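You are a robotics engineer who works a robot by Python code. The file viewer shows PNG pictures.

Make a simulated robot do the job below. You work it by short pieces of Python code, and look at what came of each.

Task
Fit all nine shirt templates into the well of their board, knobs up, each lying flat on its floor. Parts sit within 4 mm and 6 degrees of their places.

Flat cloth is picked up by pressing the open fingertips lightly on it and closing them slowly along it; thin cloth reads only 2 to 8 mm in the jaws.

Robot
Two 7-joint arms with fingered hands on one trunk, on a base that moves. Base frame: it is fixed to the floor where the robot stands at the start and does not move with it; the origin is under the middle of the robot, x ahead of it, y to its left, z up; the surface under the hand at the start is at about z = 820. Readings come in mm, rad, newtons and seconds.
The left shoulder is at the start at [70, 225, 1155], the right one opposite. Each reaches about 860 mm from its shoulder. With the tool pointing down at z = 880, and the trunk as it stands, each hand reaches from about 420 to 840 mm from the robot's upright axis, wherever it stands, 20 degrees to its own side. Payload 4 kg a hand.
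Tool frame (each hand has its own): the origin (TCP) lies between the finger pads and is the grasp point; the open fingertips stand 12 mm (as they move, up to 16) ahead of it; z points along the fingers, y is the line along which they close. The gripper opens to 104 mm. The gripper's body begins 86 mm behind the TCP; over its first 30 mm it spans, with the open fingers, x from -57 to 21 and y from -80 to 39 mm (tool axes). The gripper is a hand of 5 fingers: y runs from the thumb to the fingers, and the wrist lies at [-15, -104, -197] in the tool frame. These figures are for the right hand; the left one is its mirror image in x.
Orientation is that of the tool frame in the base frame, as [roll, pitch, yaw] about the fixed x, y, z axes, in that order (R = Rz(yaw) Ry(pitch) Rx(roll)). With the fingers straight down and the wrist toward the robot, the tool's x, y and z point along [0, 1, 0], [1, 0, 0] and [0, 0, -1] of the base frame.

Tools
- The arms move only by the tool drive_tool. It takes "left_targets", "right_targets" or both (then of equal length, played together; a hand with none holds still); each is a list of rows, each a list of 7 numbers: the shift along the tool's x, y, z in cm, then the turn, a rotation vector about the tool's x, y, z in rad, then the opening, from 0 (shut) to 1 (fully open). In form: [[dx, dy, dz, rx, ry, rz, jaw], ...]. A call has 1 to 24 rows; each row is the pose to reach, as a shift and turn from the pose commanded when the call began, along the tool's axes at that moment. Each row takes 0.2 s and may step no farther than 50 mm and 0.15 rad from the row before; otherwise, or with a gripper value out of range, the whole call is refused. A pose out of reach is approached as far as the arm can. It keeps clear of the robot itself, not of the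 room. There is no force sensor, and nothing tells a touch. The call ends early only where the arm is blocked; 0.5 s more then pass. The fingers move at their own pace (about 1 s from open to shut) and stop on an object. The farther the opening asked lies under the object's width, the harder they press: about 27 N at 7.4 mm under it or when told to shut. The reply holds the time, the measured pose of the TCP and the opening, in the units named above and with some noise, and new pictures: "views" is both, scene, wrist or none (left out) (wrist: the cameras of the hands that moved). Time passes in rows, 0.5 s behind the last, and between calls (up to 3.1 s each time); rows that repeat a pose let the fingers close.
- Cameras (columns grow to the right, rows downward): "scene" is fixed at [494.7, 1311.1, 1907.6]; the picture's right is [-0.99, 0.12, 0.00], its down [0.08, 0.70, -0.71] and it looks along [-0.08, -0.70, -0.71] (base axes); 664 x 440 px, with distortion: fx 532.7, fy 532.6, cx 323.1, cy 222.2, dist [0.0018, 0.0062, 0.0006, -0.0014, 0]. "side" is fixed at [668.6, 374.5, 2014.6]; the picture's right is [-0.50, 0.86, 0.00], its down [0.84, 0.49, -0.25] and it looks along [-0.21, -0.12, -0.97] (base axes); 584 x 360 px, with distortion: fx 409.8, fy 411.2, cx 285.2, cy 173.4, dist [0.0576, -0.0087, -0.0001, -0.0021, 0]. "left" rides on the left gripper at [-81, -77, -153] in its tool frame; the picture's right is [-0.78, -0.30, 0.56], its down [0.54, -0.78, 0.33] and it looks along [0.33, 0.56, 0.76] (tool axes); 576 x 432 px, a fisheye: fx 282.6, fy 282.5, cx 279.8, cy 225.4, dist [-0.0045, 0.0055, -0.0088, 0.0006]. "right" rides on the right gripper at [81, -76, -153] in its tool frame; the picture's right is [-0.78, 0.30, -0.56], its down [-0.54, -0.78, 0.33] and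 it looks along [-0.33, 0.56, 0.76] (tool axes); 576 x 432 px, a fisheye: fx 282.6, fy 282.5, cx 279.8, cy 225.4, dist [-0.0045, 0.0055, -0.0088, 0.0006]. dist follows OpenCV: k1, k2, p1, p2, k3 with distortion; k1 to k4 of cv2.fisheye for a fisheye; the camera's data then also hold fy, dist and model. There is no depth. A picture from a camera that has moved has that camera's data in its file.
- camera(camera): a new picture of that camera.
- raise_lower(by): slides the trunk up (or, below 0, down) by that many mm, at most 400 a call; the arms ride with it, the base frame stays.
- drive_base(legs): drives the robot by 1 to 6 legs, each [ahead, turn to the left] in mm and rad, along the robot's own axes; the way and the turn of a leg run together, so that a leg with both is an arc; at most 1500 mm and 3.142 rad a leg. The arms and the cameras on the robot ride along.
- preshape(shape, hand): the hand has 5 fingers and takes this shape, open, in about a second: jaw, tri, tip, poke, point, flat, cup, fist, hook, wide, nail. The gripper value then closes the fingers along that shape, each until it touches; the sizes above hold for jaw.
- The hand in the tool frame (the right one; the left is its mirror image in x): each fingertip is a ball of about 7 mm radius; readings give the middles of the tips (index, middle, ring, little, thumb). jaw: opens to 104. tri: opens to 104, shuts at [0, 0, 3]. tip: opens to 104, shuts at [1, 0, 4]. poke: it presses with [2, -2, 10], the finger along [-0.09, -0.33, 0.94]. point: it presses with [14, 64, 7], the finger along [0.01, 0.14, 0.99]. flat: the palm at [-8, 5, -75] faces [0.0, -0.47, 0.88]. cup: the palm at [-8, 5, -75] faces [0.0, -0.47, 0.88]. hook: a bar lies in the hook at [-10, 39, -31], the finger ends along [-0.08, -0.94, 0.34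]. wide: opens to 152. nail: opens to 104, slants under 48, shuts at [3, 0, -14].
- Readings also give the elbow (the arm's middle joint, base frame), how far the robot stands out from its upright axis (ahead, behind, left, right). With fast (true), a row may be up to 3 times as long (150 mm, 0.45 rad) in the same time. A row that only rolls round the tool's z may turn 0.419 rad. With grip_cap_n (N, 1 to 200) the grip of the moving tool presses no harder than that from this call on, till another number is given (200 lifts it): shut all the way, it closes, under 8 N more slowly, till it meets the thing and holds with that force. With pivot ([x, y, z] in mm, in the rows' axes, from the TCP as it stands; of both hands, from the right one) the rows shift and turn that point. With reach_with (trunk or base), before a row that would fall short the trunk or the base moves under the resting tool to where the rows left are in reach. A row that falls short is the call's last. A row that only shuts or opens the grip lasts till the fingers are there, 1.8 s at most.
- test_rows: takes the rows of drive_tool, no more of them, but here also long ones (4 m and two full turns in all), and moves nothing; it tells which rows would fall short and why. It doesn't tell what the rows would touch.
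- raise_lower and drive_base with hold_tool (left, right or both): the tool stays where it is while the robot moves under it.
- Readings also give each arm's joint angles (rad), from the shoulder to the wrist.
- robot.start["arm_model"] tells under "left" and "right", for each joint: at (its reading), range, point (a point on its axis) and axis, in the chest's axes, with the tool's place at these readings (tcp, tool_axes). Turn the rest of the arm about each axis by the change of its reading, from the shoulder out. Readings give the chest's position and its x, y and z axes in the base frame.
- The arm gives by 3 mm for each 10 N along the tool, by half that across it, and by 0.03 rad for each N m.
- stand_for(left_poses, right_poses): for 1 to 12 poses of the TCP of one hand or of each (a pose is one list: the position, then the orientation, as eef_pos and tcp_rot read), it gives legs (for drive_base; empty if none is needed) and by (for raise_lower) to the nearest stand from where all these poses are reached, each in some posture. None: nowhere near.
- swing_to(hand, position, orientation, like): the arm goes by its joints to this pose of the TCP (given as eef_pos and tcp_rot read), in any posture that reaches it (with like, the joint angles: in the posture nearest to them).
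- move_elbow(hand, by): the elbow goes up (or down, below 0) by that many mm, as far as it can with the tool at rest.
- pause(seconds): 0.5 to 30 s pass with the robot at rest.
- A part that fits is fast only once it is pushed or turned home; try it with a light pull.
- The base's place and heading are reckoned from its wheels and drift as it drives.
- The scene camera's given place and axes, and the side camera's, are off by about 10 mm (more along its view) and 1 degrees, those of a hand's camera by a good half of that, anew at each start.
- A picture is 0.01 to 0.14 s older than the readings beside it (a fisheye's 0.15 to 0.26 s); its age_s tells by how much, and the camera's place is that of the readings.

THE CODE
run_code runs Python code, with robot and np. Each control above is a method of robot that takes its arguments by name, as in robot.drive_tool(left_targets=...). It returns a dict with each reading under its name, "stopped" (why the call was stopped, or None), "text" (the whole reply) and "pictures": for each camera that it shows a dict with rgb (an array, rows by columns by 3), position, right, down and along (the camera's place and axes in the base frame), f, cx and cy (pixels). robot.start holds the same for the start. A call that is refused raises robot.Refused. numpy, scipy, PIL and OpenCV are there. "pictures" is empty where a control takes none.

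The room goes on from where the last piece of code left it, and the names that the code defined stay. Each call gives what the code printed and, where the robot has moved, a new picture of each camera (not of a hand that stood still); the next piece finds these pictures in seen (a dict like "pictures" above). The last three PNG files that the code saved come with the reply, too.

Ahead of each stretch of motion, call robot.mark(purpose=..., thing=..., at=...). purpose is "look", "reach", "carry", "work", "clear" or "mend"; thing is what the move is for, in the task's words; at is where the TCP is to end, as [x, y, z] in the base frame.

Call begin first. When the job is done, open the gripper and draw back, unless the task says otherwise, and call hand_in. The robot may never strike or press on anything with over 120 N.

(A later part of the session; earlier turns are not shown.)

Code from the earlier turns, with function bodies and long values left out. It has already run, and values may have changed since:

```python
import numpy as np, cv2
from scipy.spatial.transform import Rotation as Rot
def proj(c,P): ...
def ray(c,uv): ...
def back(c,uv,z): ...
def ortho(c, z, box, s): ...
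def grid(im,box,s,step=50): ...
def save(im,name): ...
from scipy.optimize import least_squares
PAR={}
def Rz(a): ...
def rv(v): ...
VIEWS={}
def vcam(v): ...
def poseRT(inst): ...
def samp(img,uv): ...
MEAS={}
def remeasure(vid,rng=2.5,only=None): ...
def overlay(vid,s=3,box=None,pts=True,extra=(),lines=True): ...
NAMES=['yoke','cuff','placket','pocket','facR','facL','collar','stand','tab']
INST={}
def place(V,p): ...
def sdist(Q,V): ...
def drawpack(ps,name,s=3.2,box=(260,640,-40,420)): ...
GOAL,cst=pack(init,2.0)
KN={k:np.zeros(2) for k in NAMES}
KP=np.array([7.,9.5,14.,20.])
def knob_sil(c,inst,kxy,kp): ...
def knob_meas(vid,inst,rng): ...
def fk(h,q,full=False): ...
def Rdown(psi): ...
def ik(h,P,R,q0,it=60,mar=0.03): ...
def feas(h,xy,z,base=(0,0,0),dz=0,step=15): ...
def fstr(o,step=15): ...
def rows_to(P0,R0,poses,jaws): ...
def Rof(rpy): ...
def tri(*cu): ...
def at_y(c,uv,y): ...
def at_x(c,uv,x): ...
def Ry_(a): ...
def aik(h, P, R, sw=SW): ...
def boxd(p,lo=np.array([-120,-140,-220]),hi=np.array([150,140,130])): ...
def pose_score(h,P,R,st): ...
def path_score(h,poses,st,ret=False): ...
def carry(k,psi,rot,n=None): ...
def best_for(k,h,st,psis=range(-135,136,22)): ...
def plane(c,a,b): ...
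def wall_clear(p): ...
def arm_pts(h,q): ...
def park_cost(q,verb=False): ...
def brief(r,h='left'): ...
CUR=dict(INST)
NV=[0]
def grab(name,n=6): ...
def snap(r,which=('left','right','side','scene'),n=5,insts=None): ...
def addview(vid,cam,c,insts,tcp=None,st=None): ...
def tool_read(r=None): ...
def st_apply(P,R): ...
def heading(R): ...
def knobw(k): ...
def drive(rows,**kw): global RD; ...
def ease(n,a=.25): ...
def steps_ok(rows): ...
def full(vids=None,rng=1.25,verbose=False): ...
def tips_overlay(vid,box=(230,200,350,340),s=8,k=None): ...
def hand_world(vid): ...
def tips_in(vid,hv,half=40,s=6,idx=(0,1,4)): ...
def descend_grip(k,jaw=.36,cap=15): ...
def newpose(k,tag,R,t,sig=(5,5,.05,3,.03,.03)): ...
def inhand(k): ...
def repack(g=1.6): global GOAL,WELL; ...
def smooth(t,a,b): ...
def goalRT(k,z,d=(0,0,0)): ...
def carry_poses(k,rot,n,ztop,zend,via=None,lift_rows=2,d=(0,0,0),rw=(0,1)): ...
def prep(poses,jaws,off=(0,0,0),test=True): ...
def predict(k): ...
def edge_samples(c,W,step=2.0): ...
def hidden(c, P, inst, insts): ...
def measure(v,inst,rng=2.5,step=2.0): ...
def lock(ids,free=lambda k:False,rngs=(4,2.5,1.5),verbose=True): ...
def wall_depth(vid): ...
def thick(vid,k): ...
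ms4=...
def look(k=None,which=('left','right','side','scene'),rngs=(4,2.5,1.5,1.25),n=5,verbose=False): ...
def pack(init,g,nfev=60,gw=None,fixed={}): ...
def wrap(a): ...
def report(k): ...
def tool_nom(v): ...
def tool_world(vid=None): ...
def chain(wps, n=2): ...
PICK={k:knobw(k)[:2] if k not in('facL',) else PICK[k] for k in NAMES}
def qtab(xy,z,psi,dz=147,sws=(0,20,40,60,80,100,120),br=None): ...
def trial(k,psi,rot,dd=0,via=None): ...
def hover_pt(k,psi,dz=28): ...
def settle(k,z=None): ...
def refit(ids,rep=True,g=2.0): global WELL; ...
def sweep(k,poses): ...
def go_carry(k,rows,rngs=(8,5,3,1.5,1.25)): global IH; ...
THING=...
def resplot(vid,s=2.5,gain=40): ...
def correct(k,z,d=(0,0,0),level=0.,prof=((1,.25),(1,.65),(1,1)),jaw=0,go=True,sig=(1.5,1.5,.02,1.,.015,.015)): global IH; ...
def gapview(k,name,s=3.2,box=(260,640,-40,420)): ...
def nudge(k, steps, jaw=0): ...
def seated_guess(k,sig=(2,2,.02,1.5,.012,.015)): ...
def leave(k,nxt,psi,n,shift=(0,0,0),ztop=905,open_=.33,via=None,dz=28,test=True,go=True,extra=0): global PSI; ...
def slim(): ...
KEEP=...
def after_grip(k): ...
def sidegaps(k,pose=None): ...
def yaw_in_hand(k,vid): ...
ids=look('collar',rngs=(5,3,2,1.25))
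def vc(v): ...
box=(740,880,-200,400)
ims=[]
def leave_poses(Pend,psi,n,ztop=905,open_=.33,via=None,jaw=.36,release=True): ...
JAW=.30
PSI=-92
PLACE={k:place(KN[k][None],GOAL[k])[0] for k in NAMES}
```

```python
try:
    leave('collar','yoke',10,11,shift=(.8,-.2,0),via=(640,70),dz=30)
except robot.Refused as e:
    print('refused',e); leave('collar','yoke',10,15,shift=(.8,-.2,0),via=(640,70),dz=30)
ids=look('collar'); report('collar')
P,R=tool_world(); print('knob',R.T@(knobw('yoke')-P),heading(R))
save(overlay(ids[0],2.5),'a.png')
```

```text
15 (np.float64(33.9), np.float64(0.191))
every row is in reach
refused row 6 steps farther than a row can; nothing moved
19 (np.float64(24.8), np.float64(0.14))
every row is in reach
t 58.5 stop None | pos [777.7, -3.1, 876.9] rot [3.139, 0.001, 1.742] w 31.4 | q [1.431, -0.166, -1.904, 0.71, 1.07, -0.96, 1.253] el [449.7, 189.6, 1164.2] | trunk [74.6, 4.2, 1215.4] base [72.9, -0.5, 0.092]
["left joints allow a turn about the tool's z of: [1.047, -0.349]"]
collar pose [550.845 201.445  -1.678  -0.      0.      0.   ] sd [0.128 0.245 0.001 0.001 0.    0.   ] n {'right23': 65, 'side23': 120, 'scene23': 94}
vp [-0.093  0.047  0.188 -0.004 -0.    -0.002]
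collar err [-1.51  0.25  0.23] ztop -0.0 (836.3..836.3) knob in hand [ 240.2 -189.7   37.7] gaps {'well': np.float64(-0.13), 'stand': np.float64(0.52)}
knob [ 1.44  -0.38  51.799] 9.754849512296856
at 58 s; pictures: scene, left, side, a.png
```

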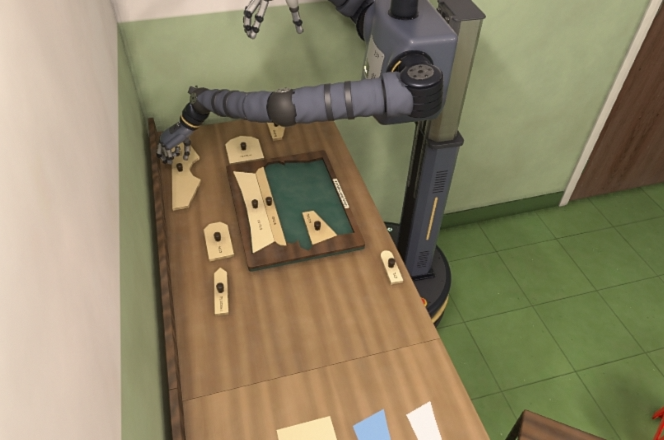

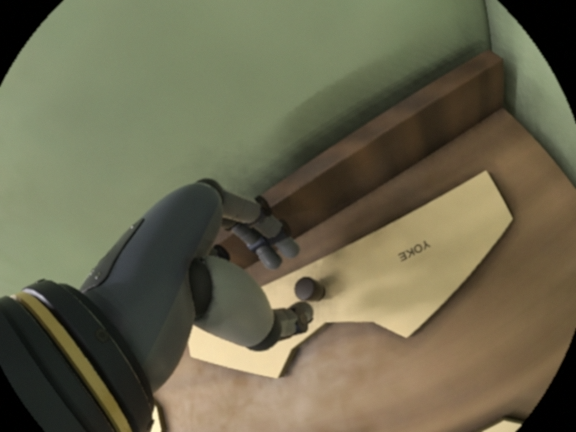

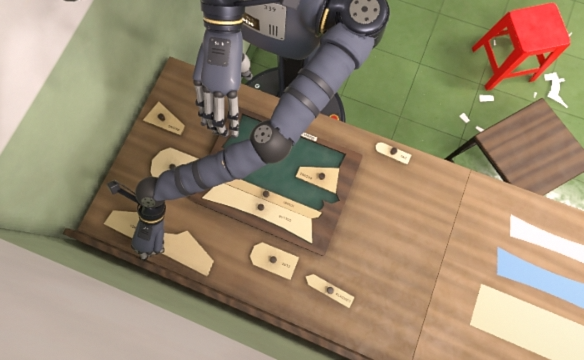

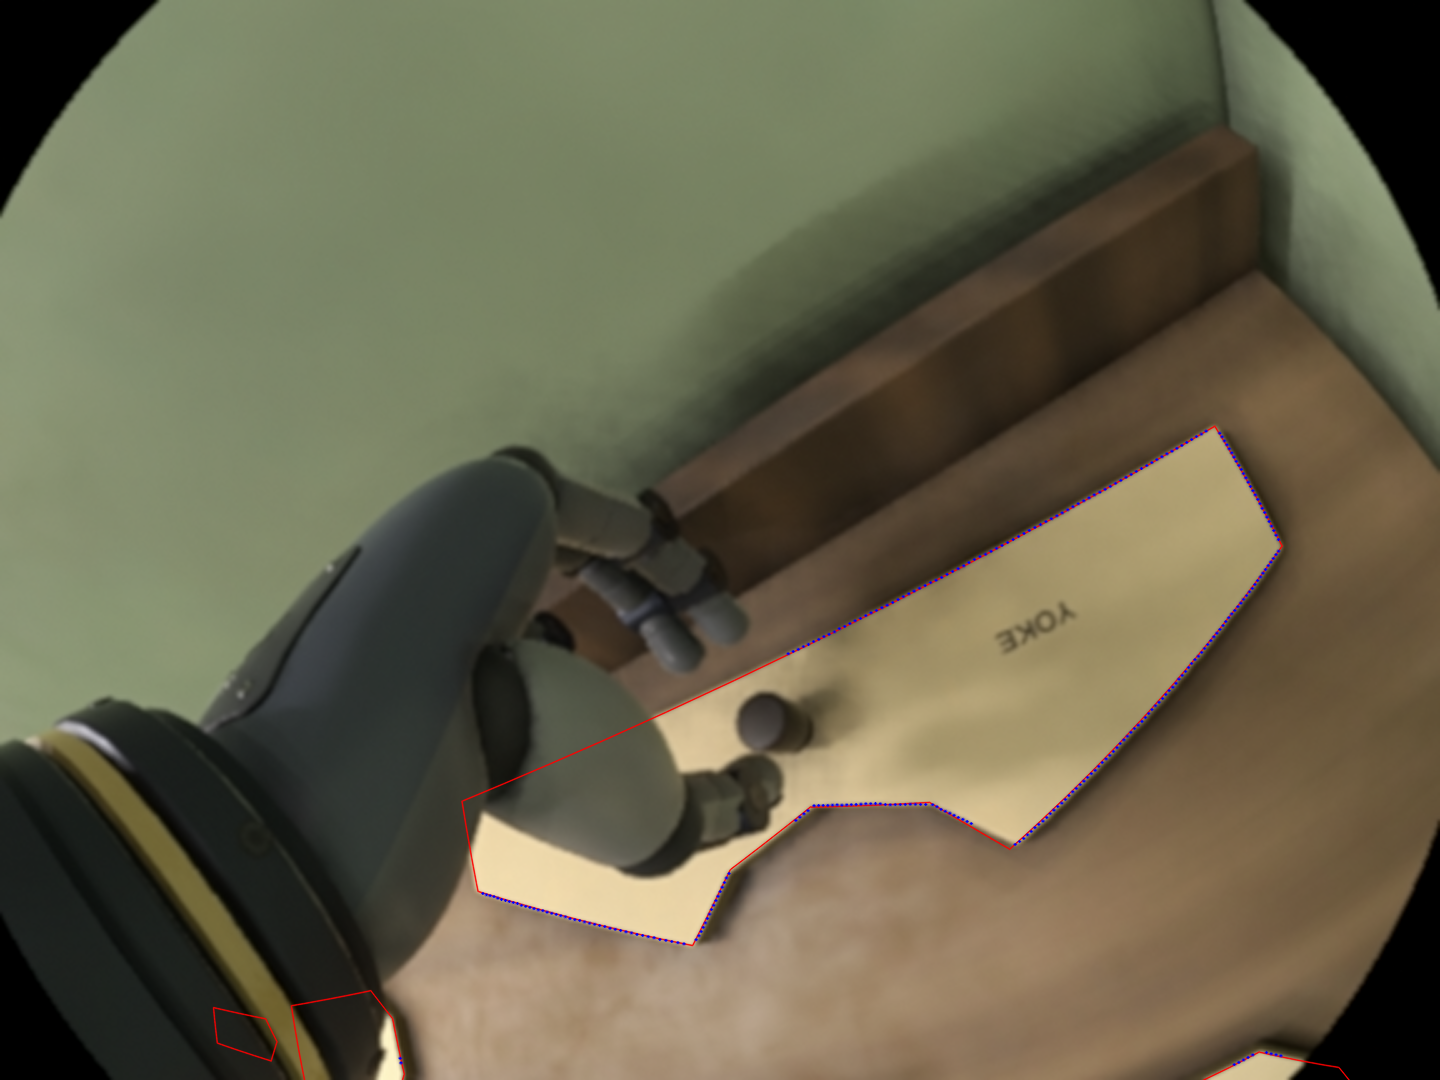

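```python
for v in ('left18','left19','left20','left21'):
    for kk in [kk for kk in MEAS if kk[0]==v]: MEAS.pop(kk)
KEEP+=['side23','scene23','right23']; slim(); refit(ids+['left22','left17'])
def fit_one(k,pairs):
    for rng in (2,1.5):
        ms=[(vcam(VIEWS[vid]),i,knob_meas(vid,i,rng)) for vid,i in pairs]; ms=[m for m in ms if m[2] is not None]
        s=least_squares(lambda x:np.concatenate([sdist(q,knob_sil(c,i,x,KP)) for c,i,q in ms]),KN[k],loss='cauchy',f_scale=.3); KN[k]=s.x
    print(k,'knob',KN[k])
fit_one('yoke',[(ids[0],CUR['yoke']),('side1',INST['yoke'])])
c=vcam(VIEWS[ids[0]]); B_=back(c,np.array([[1260,270],[1000,422],[760,582],[612,668]])/2.5,814.4); print(B_)
n=np.array([np.cos(.14),np.sin(.14)]); kw=knobw('yoke'); print('rail from knob',(B_[:,:2]-kw[:2])@n)
for uv in ([1255,148],[1000,305],[700,505]):
    d=ray(c,np.array(uv)/2.5); t=(B_[1,:2]@n-c['position'][:2]@n)/(d[:2]@n); print('rail top',c['position']+d*t)
P,R=tool_world(); print(R.T@(kw-P))
```

```text
yoke-well 1.23; pocket-well 55.64; pocket-yoke 1.85; pocket-stand 1.88; pocket-tab 1.90; collar-well 1.32; collar-stand 2.49; stand-well 1.06; stand-tab 2.26; cuff-well 1.28; cuff-pocket 1.93; cuff-stand 1.93; cuff-facR 1.97; placket-well 1.17; placket-pocket 1.84; placket-tab 1.99; tab-well 1.32; facL-well 1.51; facL-yoke 1.98; facL-pocket 1.89; facL-placket 1.95; facR-well 1.28; facR-yoke 2.17; facR-pocket 1.72
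zt,zr,zw [824.581] [836.593] [836.706] [0.392] cam [-3.819 -2.415 -1.309 -0.002 -0.    -0.007]
yoke knob [7.56  0.383]
[[ 866.694 -226.176  814.4  ]
 [ 855.283 -102.575  814.4  ]
 [ 836.377    2.881  814.4  ]
 [ 827.017   77.469  814.4  ]]
rail from knob [59.597 65.546 61.541 62.681]
rail top [ 873.077 -228.842  868.191]
rail top [ 857.358 -117.295  868.302]
rail top [841.642  -5.772 866.799]
[ 1.654 -0.555 51.291]
at 58 s; pictures: none, as the robot has not moved
```

```python
GRIP=np.array([.5,.8,21.5]); descend_grip('yoke',jaw=.30,cap=18); ids=after_grip('yoke')
def split_rows(poses,P,R,jaw=0,at=None):
    out=[]; i=0
    while i<len(poses):
        j=min(len(poses),i+24) if at is None or i>0 else at
        out.append(rows_to(P,R,poses[i:j],[jaw]*(j-i))); P,R=poses[j-1]; i=j
    return out
ps=carry_poses('yoke',-177,29,890,858,via=(560,110),rw=(.0,1),lift_rows=2); print(sweep('yoke',ps))
P,R=tool_world(); parts=split_rows(ps,P,R,at=5); print([steps_ok(p) for p in parts])
```

```text
descend [ 1.08  -1.243 29.789] [ 0.005  0.003 -0.   ]
t 60.8 stop None | pos [775.7, -0.8, 846.5] rot [3.139, 0.001, 1.744] w 14.0 | q [1.33, -0.176, -1.799, 0.648, 0.935, -0.953, 1.227] el [442.0, 185.2, 1133.8] | trunk [74.7, 3.9, 1217.3] base [72.9, -0.5, 0.092]
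["left joints allow a turn about the tool's z of: [0.873, -0.175]"]
yoke pose [768.216  -1.389  -0.002 824.174  -0.005  -0.001] sd [0.139 0.298 0.001 0.361 0.002 0.003] n {'left24': 311, 'right24': 37, 'side24': 97, 'scene24': 57}
vp [-0.859  0.65  -0.292  0.     0.001 -0.   ]
[767.229  -1.468  -0.001  -0.      0.      0.   ] [-0.265  1.323 22.54 ] [[-9.6, 13.8, 4.3], [9.7, 12.8, 3.0], [0.8, -12.1, 2.1]]
{'pocket': (33.8, 7), 'facL': (22.7, 26), 'collar': (36.5, 19), 'stand': (28.8, 16), 'backrim': (7.2, 6)}
[(np.float64(29.6), np.float64(0.114)), (np.float64(19.5), np.float64(0.125))]
at 61 s; pictures: scene, left, side
```

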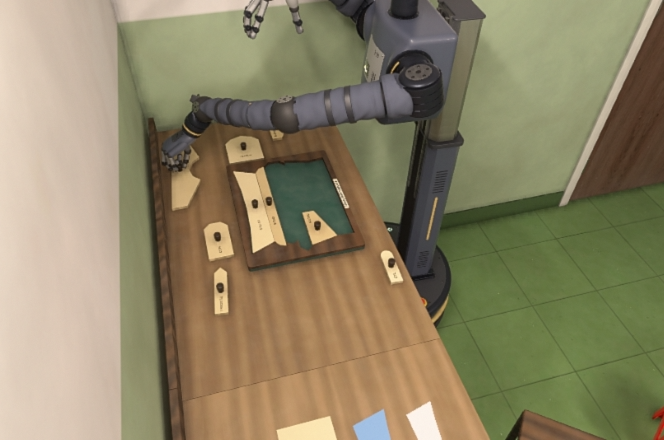

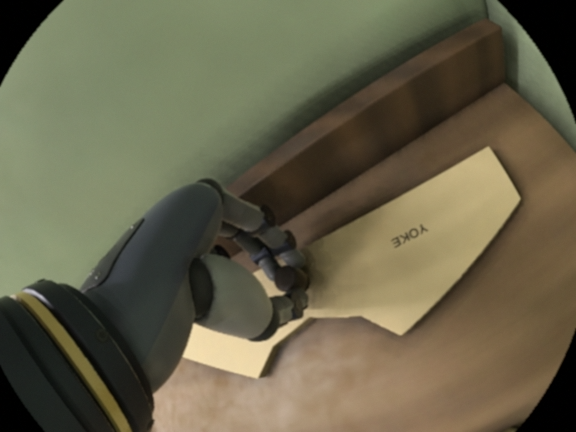

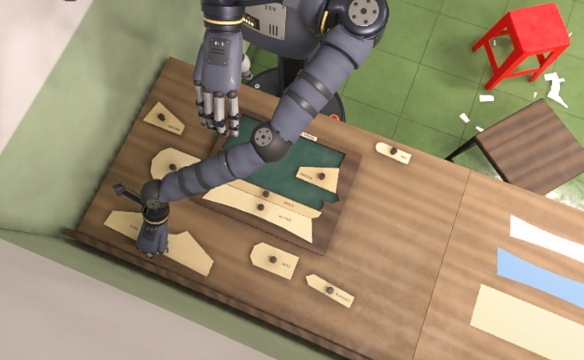

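```python
ps=carry_poses('yoke',-177,29,890,858,via=(560,110),rw=(.04,1),lift_rows=2); print(sweep('yoke',ps))
P,R=tool_world(); parts=split_rows(ps,P,R,at=7); print([steps_ok(p) for p in parts])
IH=inhand('yoke'); robot.mark(purpose='carry',thing=THING['yoke'],at=np.r_[PLACE['yoke'],857].round().tolist())
drive(parts[0]); P,R=st_apply(*tool_read()); newpose('yoke',NV[0]+1,R@IH[0],P+R@IH[1]); ids=look('yoke',rngs=(10,6,3,1.5,1.25),verbose=True)
print(inhand('yoke')[2],yaw_in_hand('yoke','left24'),yaw_in_hand('yoke',ids[0]),heading(tool_world()[1]))
save(overlay(ids[0],2),'a.png')
```

```text
{'pocket': (33.8, 7), 'facL': (23.1, 27), 'collar': (33.1, 19), 'stand': (33.0, 17), 'backrim': (18.2, 0)}
[(np.float64(29.6), np.float64(0.13)), (np.float64(19.4), np.float64(0.13))]
t 62.7 stop None | pos [708.8, 34.0, 913.5] rot [3.141, -0.001, 1.375] w 10.9 | q [1.377, 0.246, -1.616, 1.363, 0.855, -1.049, 1.03] el [435.4, 323.8, 1153.3] | trunk [75.9, 4.3, 1217.4] base [72.9, -0.5, 0.092]
["left joints allow a turn about the tool's z of: [1.571, -1.396]"]
left25 526 mad 0.138 out 0.10
right25 489 mad 0.135 out 0.09
side25 505 mad 0.117 out 0.05
scene25 500 mad 0.178 out 0.12
yoke pose [700.67   34.196  -0.383 890.481  -0.011  -0.007] sd [0.107 0.096 0.001 0.219 0.002 0.004] n {'left25': 304, 'right25': 25, 'side25': 100, 'scene25': 70}
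vp [-0.111 -1.128  0.524  0.    -0.003  0.002]
[-1.085  1.844 22.603] (np.float64(100.06), array([0.005, 0.003])) (np.float64(100.96), array([ 0.011, -0.005])) -11.004626617053965
at 63 s; pictures: scene, left, side, a.png
```

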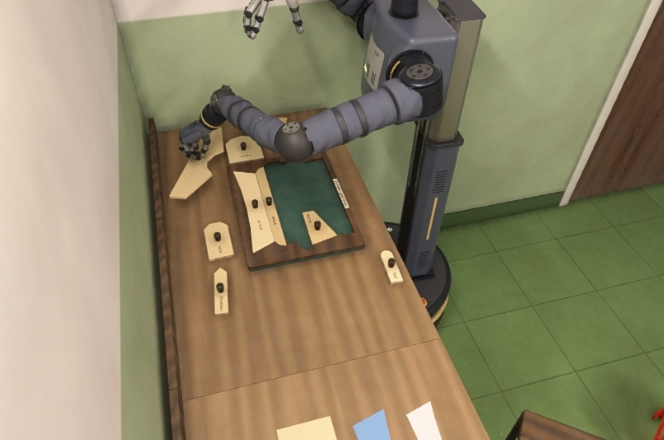

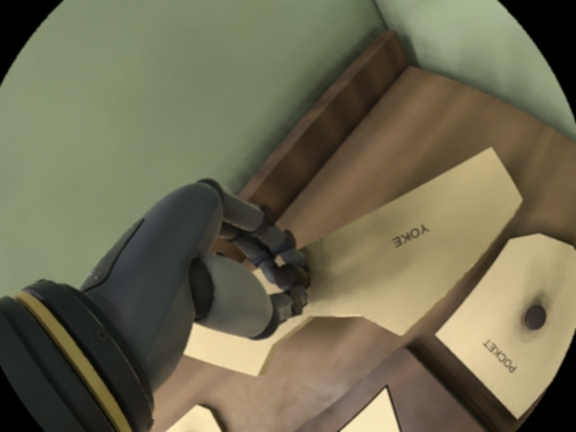

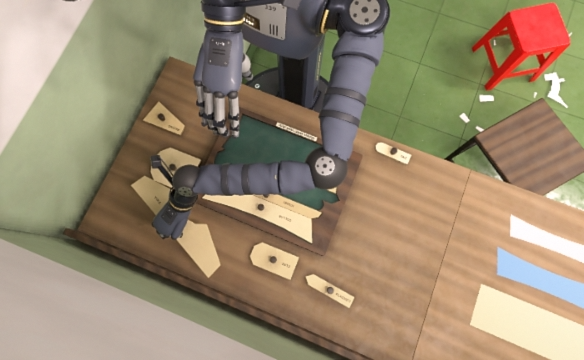

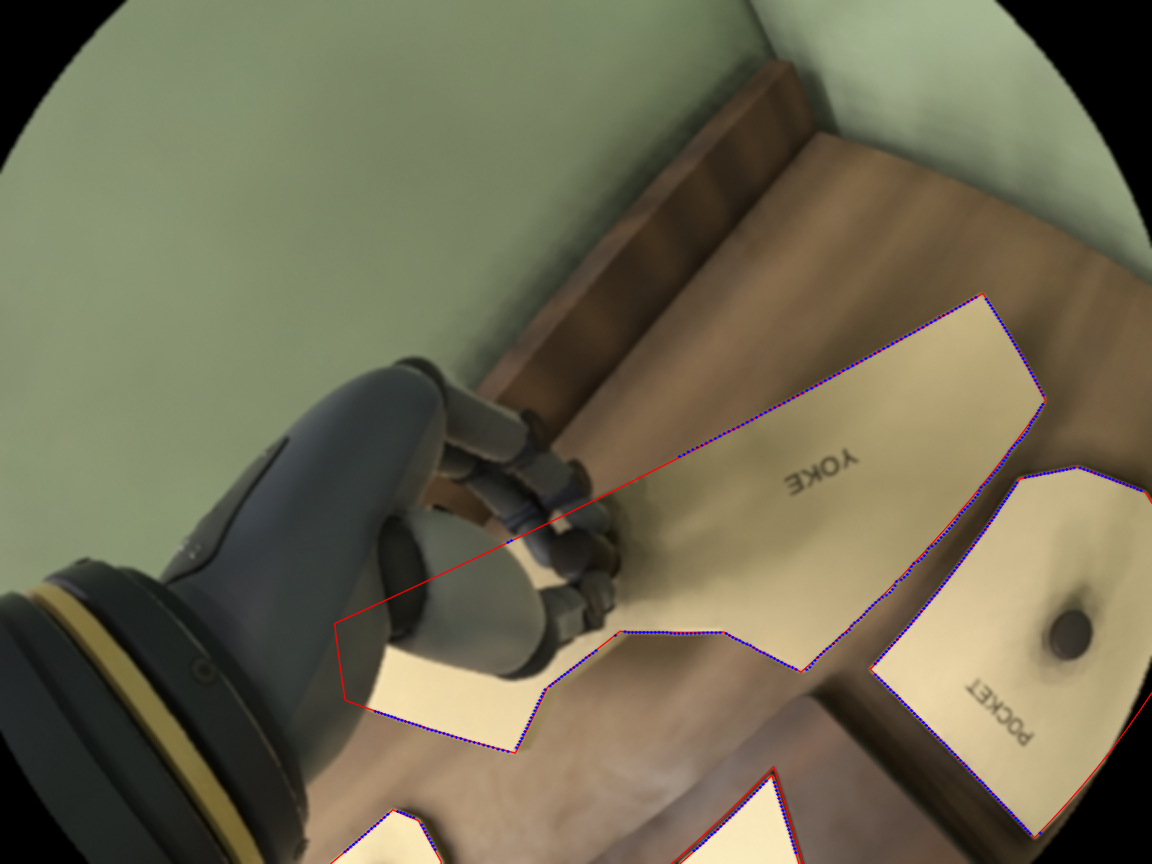

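```python
def carry_on(k,rot,n,zend,via=None,d=(0,0,0),tilt=(0,0)):
    P,R=tool_world(); Rp,t=poseRT(CUR[k]); p=PAR[CUR[k][1]]; g=GOAL[k]+d; da=g[2]-p[2]; da+=2*np.pi*np.round((np.radians(rot)-da)/2/np.pi)
    Rend=rv([tilt[0],tilt[1],0])@Rz(g[2])@Rp.T; P1=np.r_[g[:2],zend]+Rend@(P-t); w=Rot.from_matrix(Rend@Rz(-da)).as_rotvec(); via=(P[:2]+P1[:2])/2 if via is None else np.array(via,float); out=[]
    for i,s in enumerate(ease(n,.12)):
        xy=(1-s)**2*P[:2]+2*s*(1-s)*via+s*s*P1[:2]; z=P[2]+(P1[2]-P[2])*{n-1:1,n-2:.62,n-3:.25,n-4:.05}.get(i,0)
        out.append((np.r_[xy,z],rv(w*s)@Rz(da*s)@R))
    return out
ps=carry_on('yoke',-155,22,854,via=(520,120)); print(sweep('yoke',ps)); rows=prep(ps,0)
```

```text
{'pocket': (33.8, 1), 'facL': (23.4, 20), 'collar': (33.1, 12), 'stand': (35.2, 10), 'backrim': (20.6, 1)}
22 (np.float64(20.5), np.float64(0.134))
every row is in reach
at 63 s; pictures: scene, side
```

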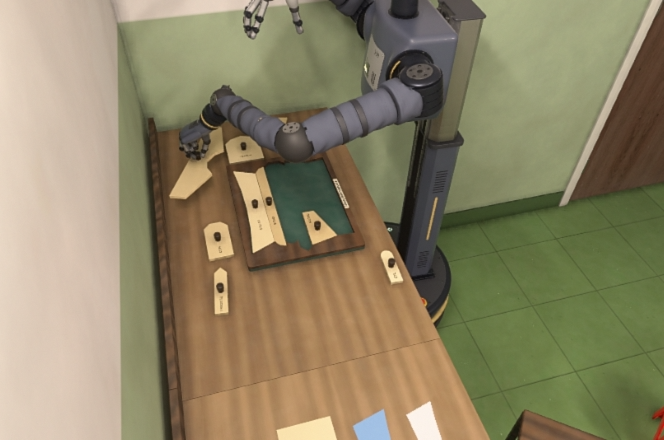

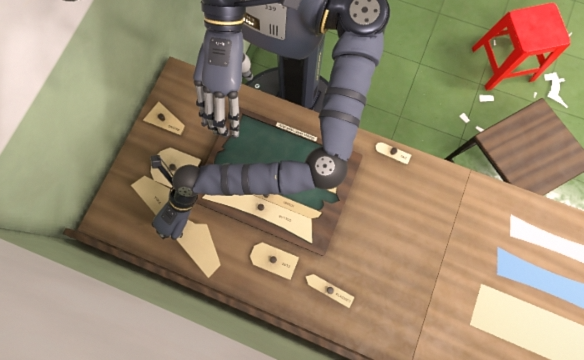

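```python
ps=carry_on('yoke',-155,22,855,via=(520,120),tilt=(-.018,-.0025)); rows=prep(ps,0,test=False)
ids=go_carry('yoke',rows); PSI=-167; sidegaps('yoke'); sidegaps('yoke',GOAL['yoke']); print(yaw_in_hand('yoke',ids[0]))
save(overlay(ids[0],2.5),'a.png'); save(overlay(ids[2],6,(190,90,390,240)),'b.png')
```

```text
22 (np.float64(20.4), np.float64(0.134))
t 67.5 stop None | pos [338.1, 173.3, 879.2] rot [3.135, -0.034, -1.324] w 11.3 | q [1.262, 0.794, -1.702, 2.114, 1.859, -1.429, -1.74] el [337.0, 474.4, 1137.7] | trunk [74.5, 4.2, 1215.9] base [72.9, -0.5, 0.092]
["left joints allow a turn about the tool's z of: [2.269, -1.745]"]
left26 490 mad 0.095 out 0.01
right26 515 mad 0.139 out 0.10
side26 541 mad 0.112 out 0.06
scene26 434 mad 0.153 out 0.08
yoke pose [341.198 171.216  -3.127 857.947  -0.025  -0.   ] sd [0.085 0.088 0.001 0.157 0.002 0.004] n {'left26': 287, 'right26': 126, 'side26': 34, 'scene26': 39}
vp [ 1.509 -1.193  1.701 -0.     0.001  0.003]
yoke err [ 2.76 -0.25 -2.55] ztop 857.9 (853.9..862.2) knob in hand [-1.2  2.1 22.3] gaps {'well': np.float64(-3.19), 'facL': np.float64(-4.62)}
(383,64):4.1/-/- (387,130):-/-/- (367,157):-/-/- (364,192):-/-/- (378,222):-/-/5.2 (362,285):1.3/-3.1/-4.6 (314,336):-3.5/0.8/-0.0 (308,168):-/4.3/-2.7 (346,4):-1.9/1.8/1.1
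(385,66):4.8/-/- (386,132):-/-/- (365,158):-/-/- (361,193):-/-/- (373,224):-/-/3.4 (354,286):2.4/3.3/4.2 (304,335):1.3/1.4/1.5 (306,167):1.6/1.6/1.6 (351,5):1.2/1.4/1.6
(np.float64(103.39), array([0.009, 0.   ]))
at 68 s; pictures: scene, left, side, a.png, b.png
```

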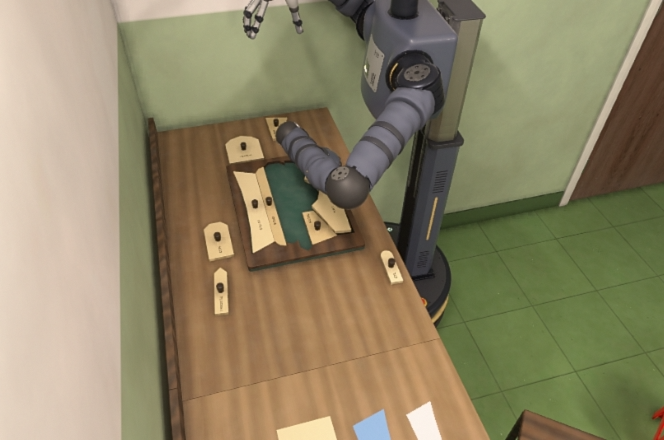

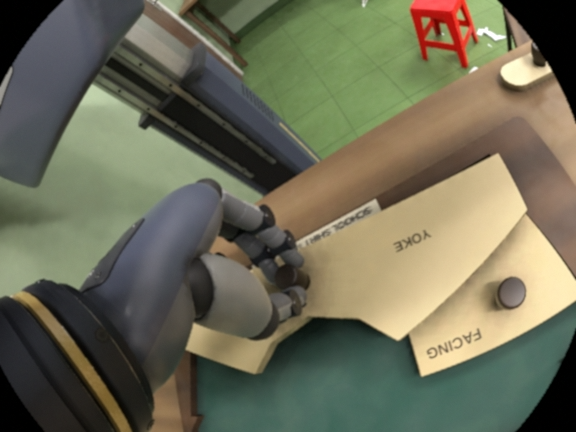

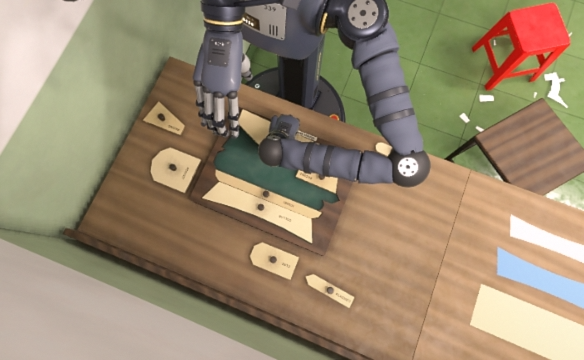

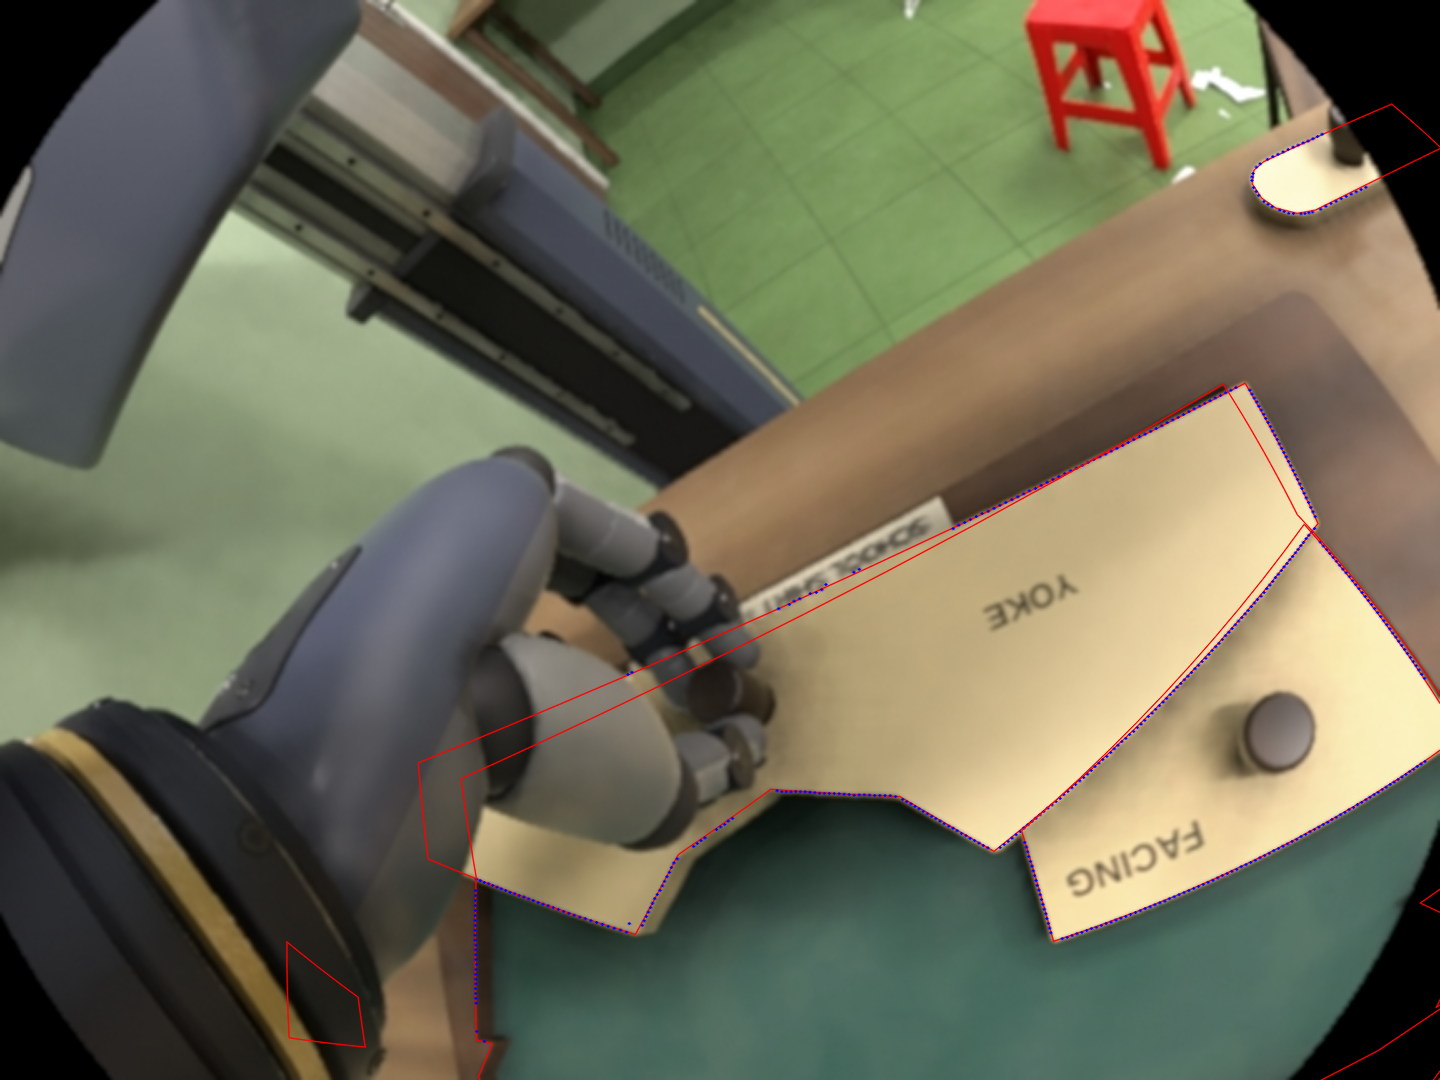

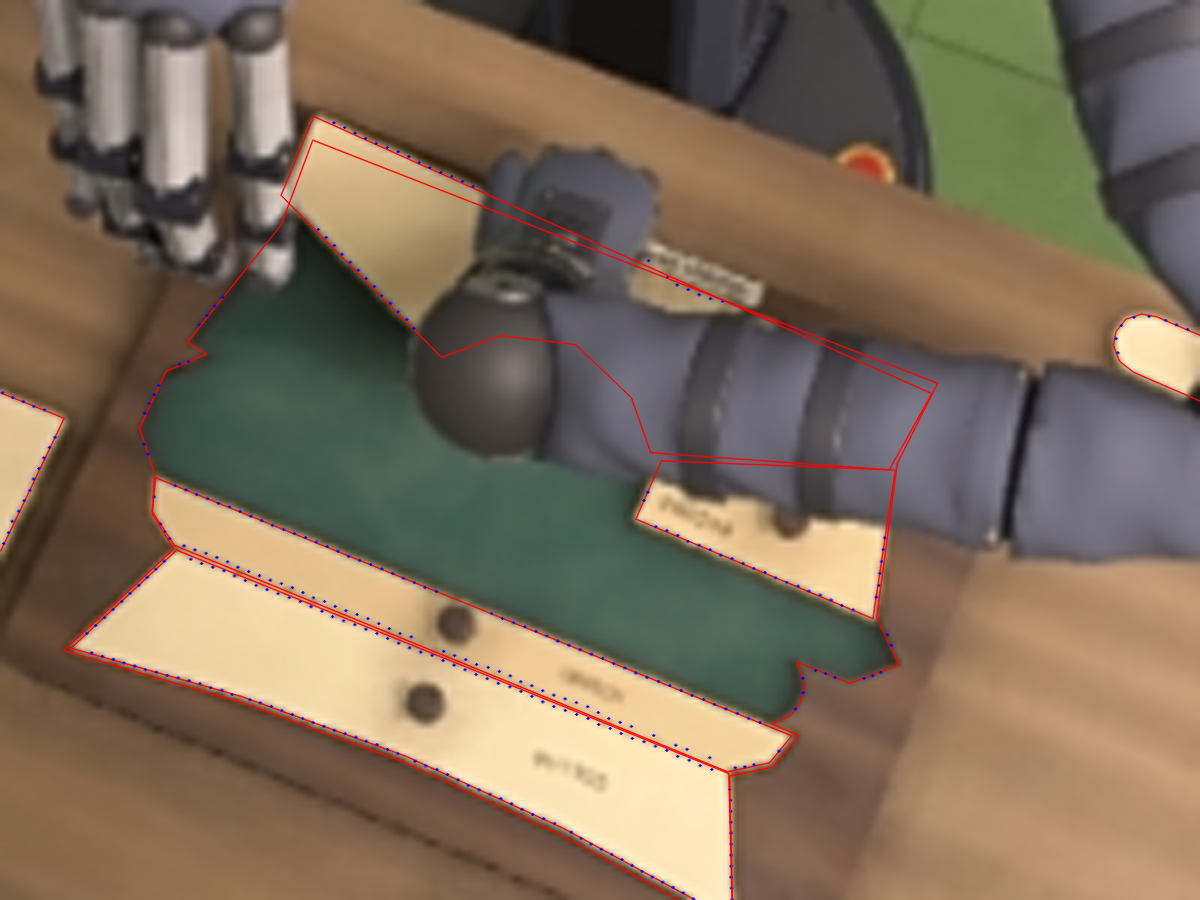

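```python
ms4=ms4.replace("w[near<3.0+D]=0.1","w[near<3.0+D]=0.004"); exec(ms4); open('ms4.py','w').write(ms4)
for v in ['side23','scene23','right23','left22']: remeasure(v,1.25)
refit(ids); report('yoke')
correct('yoke',851.6,prof=((.25,.05),(.6,.2),(.9,.45),(1,.75),(1,1))); ids=look('yoke',rngs=(8,5,3,2,1.25)); report('yoke'); sidegaps('yoke'); print(yaw_in_hand('yoke',ids[0]),heading(tool_world()[1]))
```

```text
yoke-well 1.02; pocket-well 55.76; pocket-yoke 1.85; pocket-stand 1.84; pocket-tab 1.85; collar-well 1.47; collar-stand 2.45; stand-well 1.05; stand-tab 2.23; cuff-well 1.09; cuff-pocket 1.93; cuff-stand 1.94; cuff-facR 1.92; placket-well 1.09; placket-pocket 1.79; placket-tab 1.99; tab-well 1.25; facL-well 1.47; facL-yoke 1.99; facL-pocket 1.88; facL-placket 1.96; facR-well 1.12; facR-yoke 2.34; facR-pocket 1.67
zt,zr,zw [824.72] [836.713] [836.907] [0.345] cam [-3.949 -2.317 -1.52  -0.002 -0.    -0.007]
yoke err [ 2.73 -0.29 -2.53] ztop 858.0 (853.8..862.3) knob in hand [-1.   2.  22.1] gaps {'well': np.float64(-3.16), 'facL': np.float64(-4.66)}
correct [-2.73   0.294 -6.424] deg [0.    0.    2.526]
t 68.7 stop None | pos [333.1, 172.2, 874.1] rot [3.134, -0.03, -1.284] w 11.3 | q [1.246, 0.806, -1.705, 2.119, 1.847, -1.403, -1.714] el [331.4, 478.1, 1136.8] | trunk [74.5, 4.2, 1215.9] base [72.9, -0.5, 0.092]
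["left joints allow a turn about the tool's z of: [2.443, -1.571]"]
yoke pose [336.125 172.06   -3.088 852.425  -0.021  -0.004] sd [0.066 0.076 0.001 0.141 0.002 0.003] n {'left27': 299, 'right27': 127, 'side27': 39, 'scene27': 40}
vp [-1.263 -0.429  1.121 -0.002 -0.    -0.   ]
yoke err [-2.32  0.47 -0.36] ztop 852.4 (848.7..856.0) knob in hand [-0.9  2.  22.3] gaps {'well': np.float64(-1.71), 'facL': np.float64(3.88)}
(382,67):5.6/-/- (383,132):-/-/- (363,158):-/-/- (358,194):-/-/- (371,224):-/-/4.7 (353,287):3.9/4.4/3.7 (303,336):0.5/0.5/0.5 (303,168):0.3/-0.7/-1.6 (347,5):-0.4/2.4/2.5
(np.float64(103.34), array([0.01 , 0.007])) -163.61864244138025
at 69 s; pictures: scene, left, side
```

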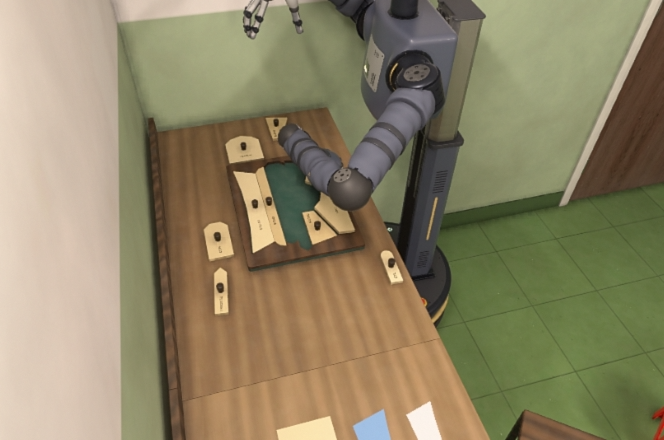

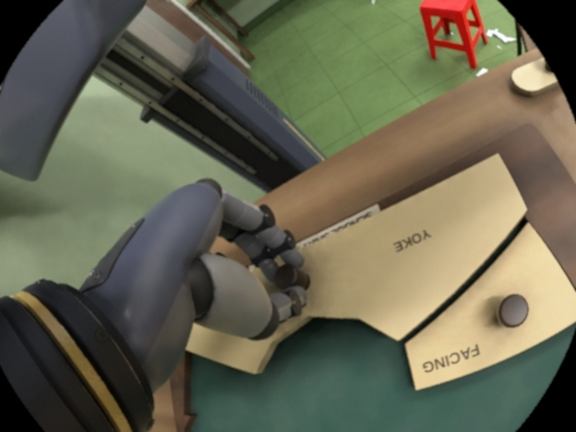

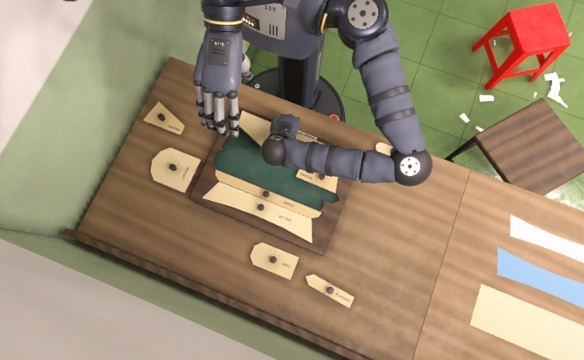

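```python
IH=inhand('yoke'); nudge('yoke',[(1.6,-.5,0,.15),(2.6,-.8,-.6,.25),(2.6,-.8,-2.6,.25),(2.6,-.8,-5.2,.25)])
g=GOAL['yoke']; newpose('yoke',NV[0]+1,rv([-.021,-.004,0])@Rz(g[2]),np.r_[g[:2],847.4],(2,2,.03,1.5,.015,.015))
ids=look('yoke',rngs=(6,3,2,1.25)); report('yoke'); sidegaps('yoke'); print(yaw_in_hand('yoke',ids[0]),heading(tool_world()[1]))
```

```text
t 69.8 stop None | pos [334.8, 171.1, 867.2] rot [-3.14, -0.034, -1.277] w 10.6 | q [1.234, 0.805, -1.709, 2.112, 1.827, -1.389, -1.714] el [333.9, 478.8, 1134.8] | trunk [74.4, 4.3, 1215.9] base [72.9, -0.5, 0.092]
["left joints allow a turn about the tool's z of: [2.443, -1.745]"]
yoke pose [338.466 171.226  -3.08  846.004  -0.022  -0.013] sd [0.065 0.074 0.001 0.163 0.002 0.004] n {'left28': 282, 'right28': 129, 'side28': 36, 'scene28': 42}
vp [ 0.839 -0.238  1.56  -0.002  0.001 -0.001]
yoke err [ 0.02 -0.36  0.11] ztop 846.0 (841.7..850.0) knob in hand [-0.9  2.  22.3] gaps {'well': np.float64(0.57), 'facL': np.float64(2.51)}
(385,66):4.3/-/- (386,132):-/-/- (365,158):-/-/- (360,193):-/-/- (373,223):-/-/3.6 (354,286):2.6/3.5/4.5 (304,335):1.5/1.7/1.8 (305,167):1.2/1.5/1.9 (351,5):0.6/0.9/1.1
(np.float64(103.35), array([0.01 , 0.007])) -163.13434596268402
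at 70 s; pictures: scene, left, side
```

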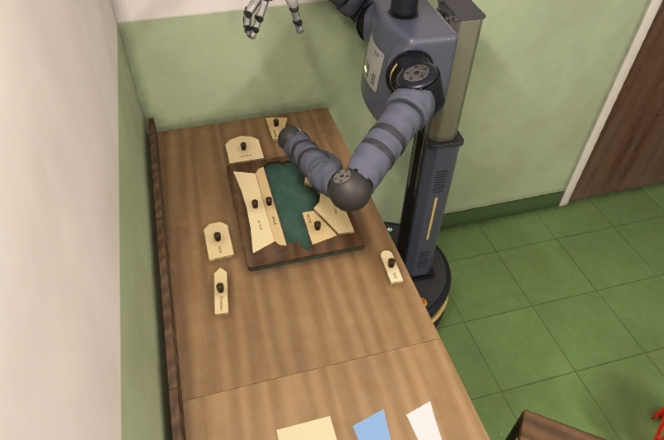

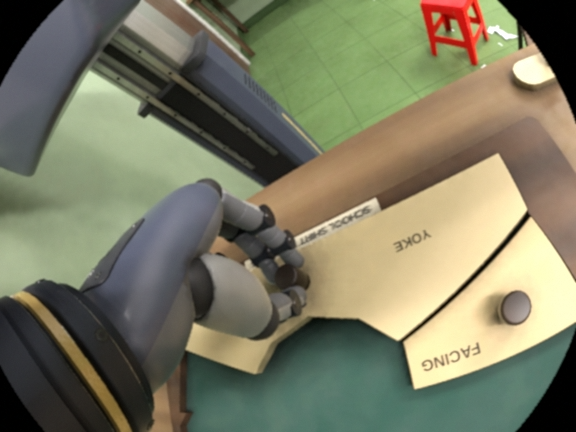

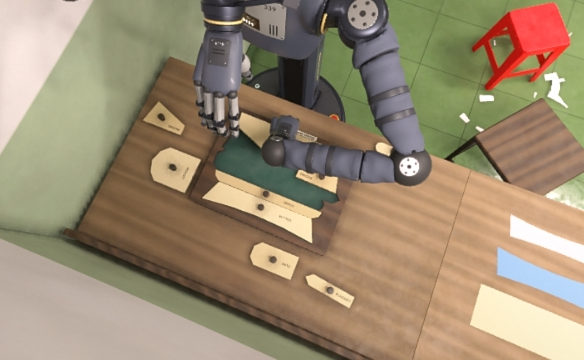

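```python
nudge('yoke',[(0,.6,-1.8,0),(0,.6,-4.8,0),(0,.6,-7.6,0),(0,.6,-9.6,0)])
seated_guess('yoke'); ids=look('yoke',rngs=(5,3,2,1.25)); report('yoke'); sidegaps('yoke'); print(tool_world()[0])
save(overlay(ids[0],2.5,lines=False),'a.png'); save(overlay(ids[3],8,(270,140,380,260),lines=False,pts=False),'b.png')
```

```text
t 70.8 stop None | pos [334.3, 170.8, 860.0] rot [3.139, -0.034, -1.277] w 10.1 | q [1.218, 0.801, -1.716, 2.096, 1.813, -1.382, -1.726] el [328.5, 476.8, 1129.4] | trunk [74.4, 4.3, 1216.0] base [72.9, -0.5, 0.092]
["left joints allow a turn about the tool's z of: [2.618, -1.745]"]
yoke pose [338.584 172.274  -3.089 836.941   0.003  -0.012] sd [0.068 0.072 0.001 0.132 0.002 0.004] n {'left29': 321, 'right29': 127, 'side29': 40, 'scene29': 40}
vp [-0.044 -0.761  1.072  0.     0.001 -0.   ]
yoke err [ 0.14  0.69 -0.41] ztop 836.9 (836.4..837.6) knob in hand [-1.7  1.5 22.8] gaps {'well': np.float64(0.34), 'facL': np.float64(1.58)}
(385,67):5.3/-/- (386,133):-/-/- (365,158):-/-/- (361,194):-/-/- (374,224):-/-/2.6 (355,287):1.6/2.1/2.6 (305,337):0.5/0.4/0.3 (306,168):2.9/1.8/0.7 (350,5):1.9/2.1/2.2
[332.86  171.033 859.653]
at 71 s; pictures: scene, left, side, a.png, b.png
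```

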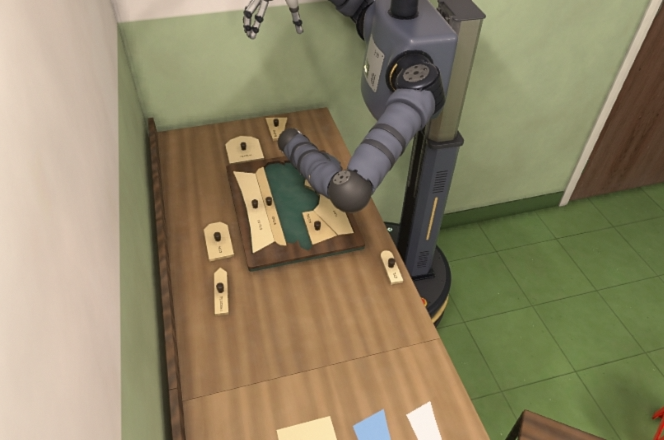

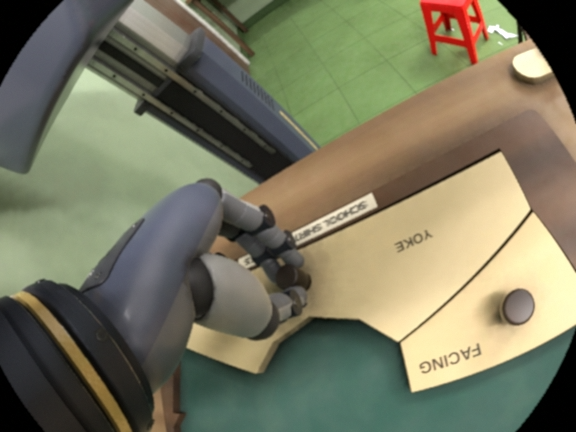

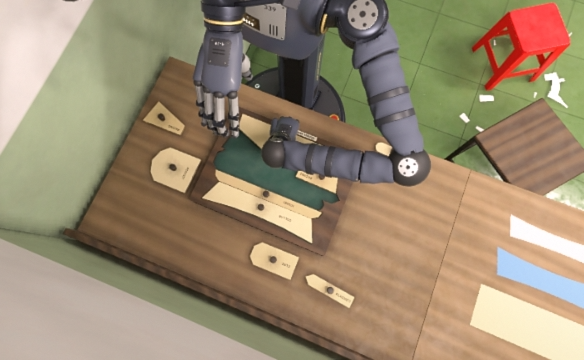

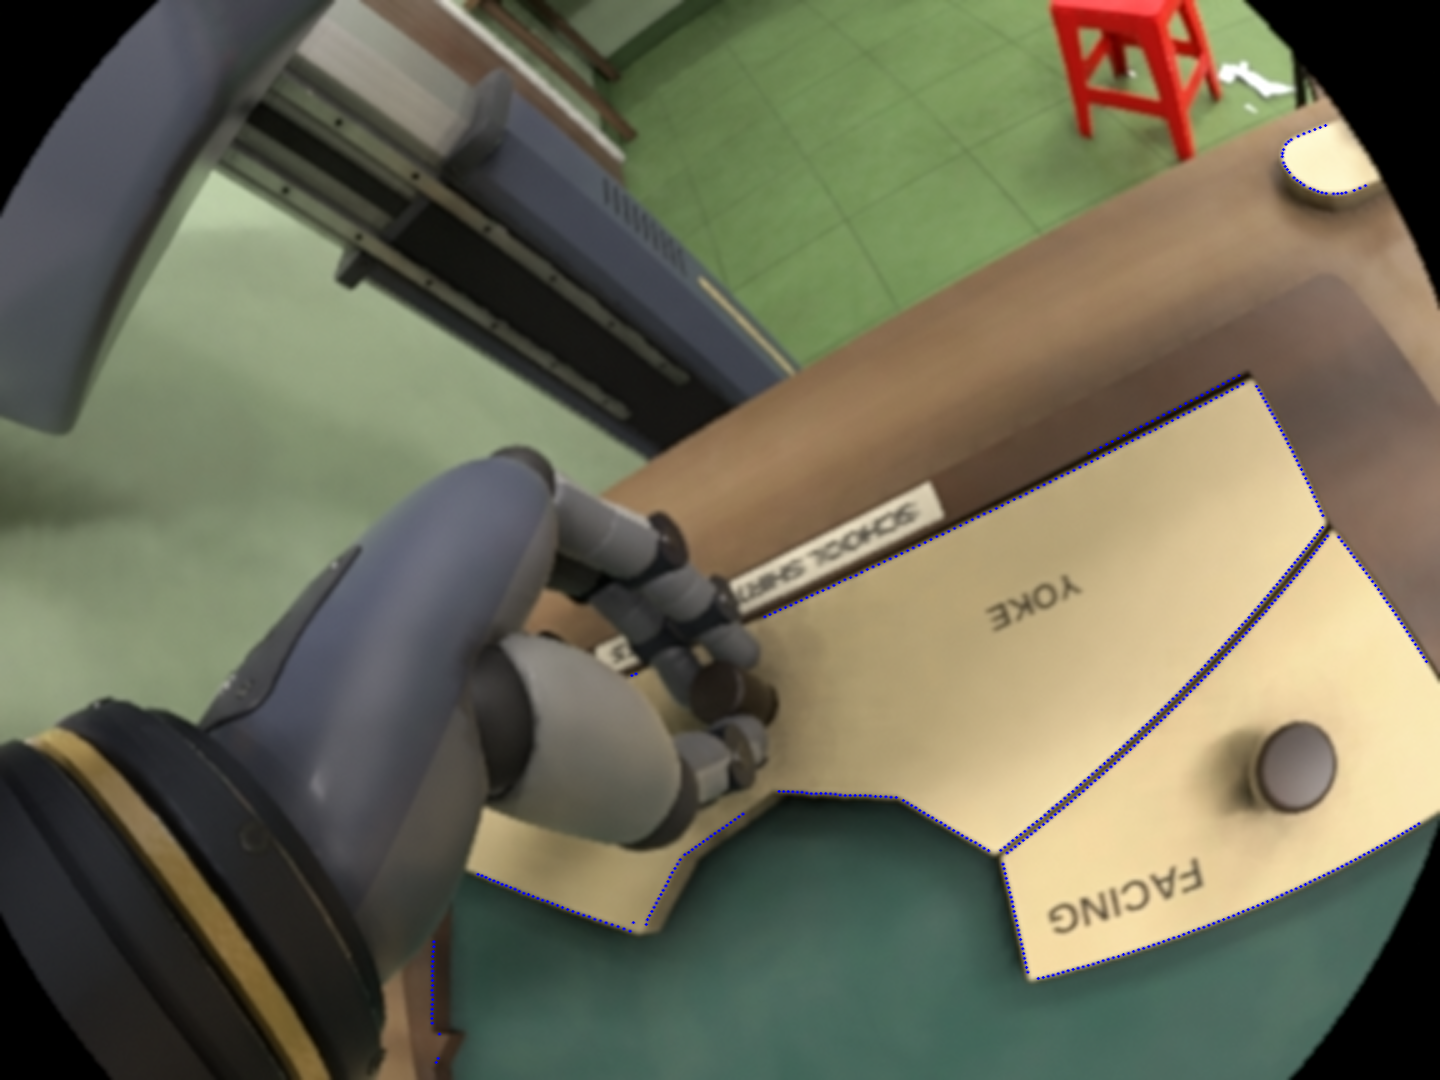

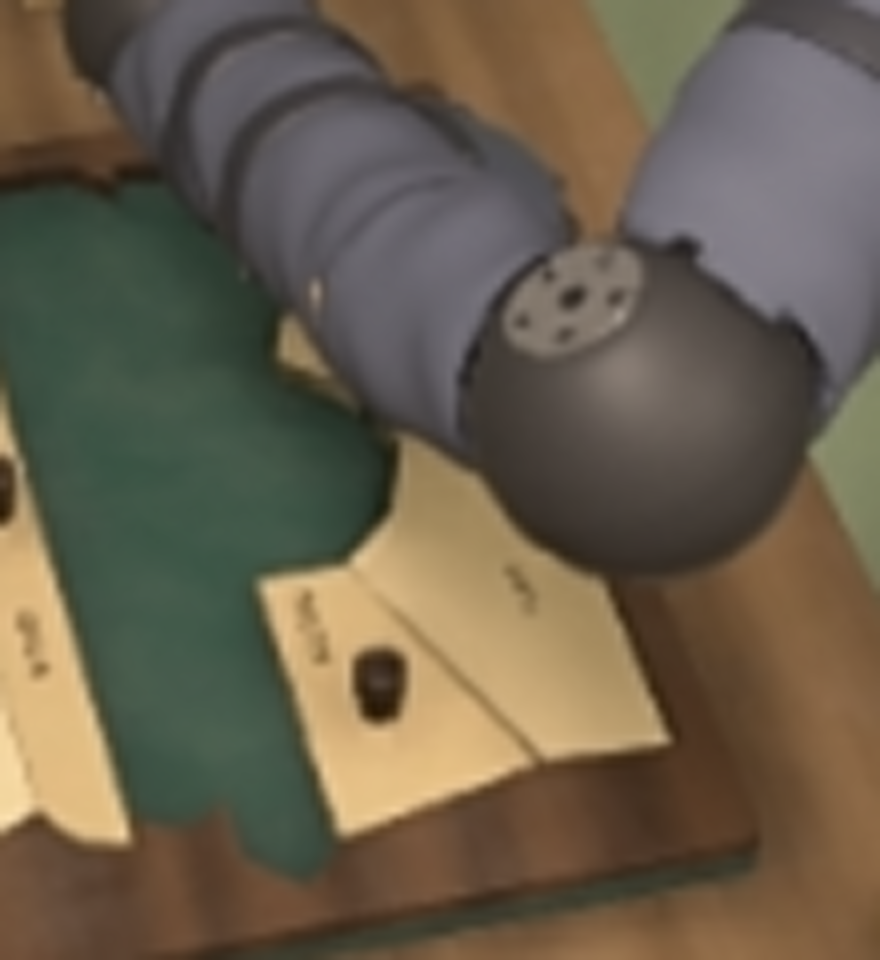

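```python
JAW=.33; GRIP=np.array([.2,.5,21.5]); PSI=-163
PICK['facR']=knobw('facR')[:2]; PICK['cuff']=knobw('cuff')[:2]
for psi in (-90,-75): print(psi,trial('facR',psi,-1))
rows=leave('yoke','facR',-80,14,shift=(-1.8,-.4,0),via=(440,20),ztop=910,go=False)
```

```text
-90 every row is in reach
-75 every row is in reach
18 (np.float64(37.2), np.float64(0.121))
every row is in reach
at 71 s; pictures: scene, side
```

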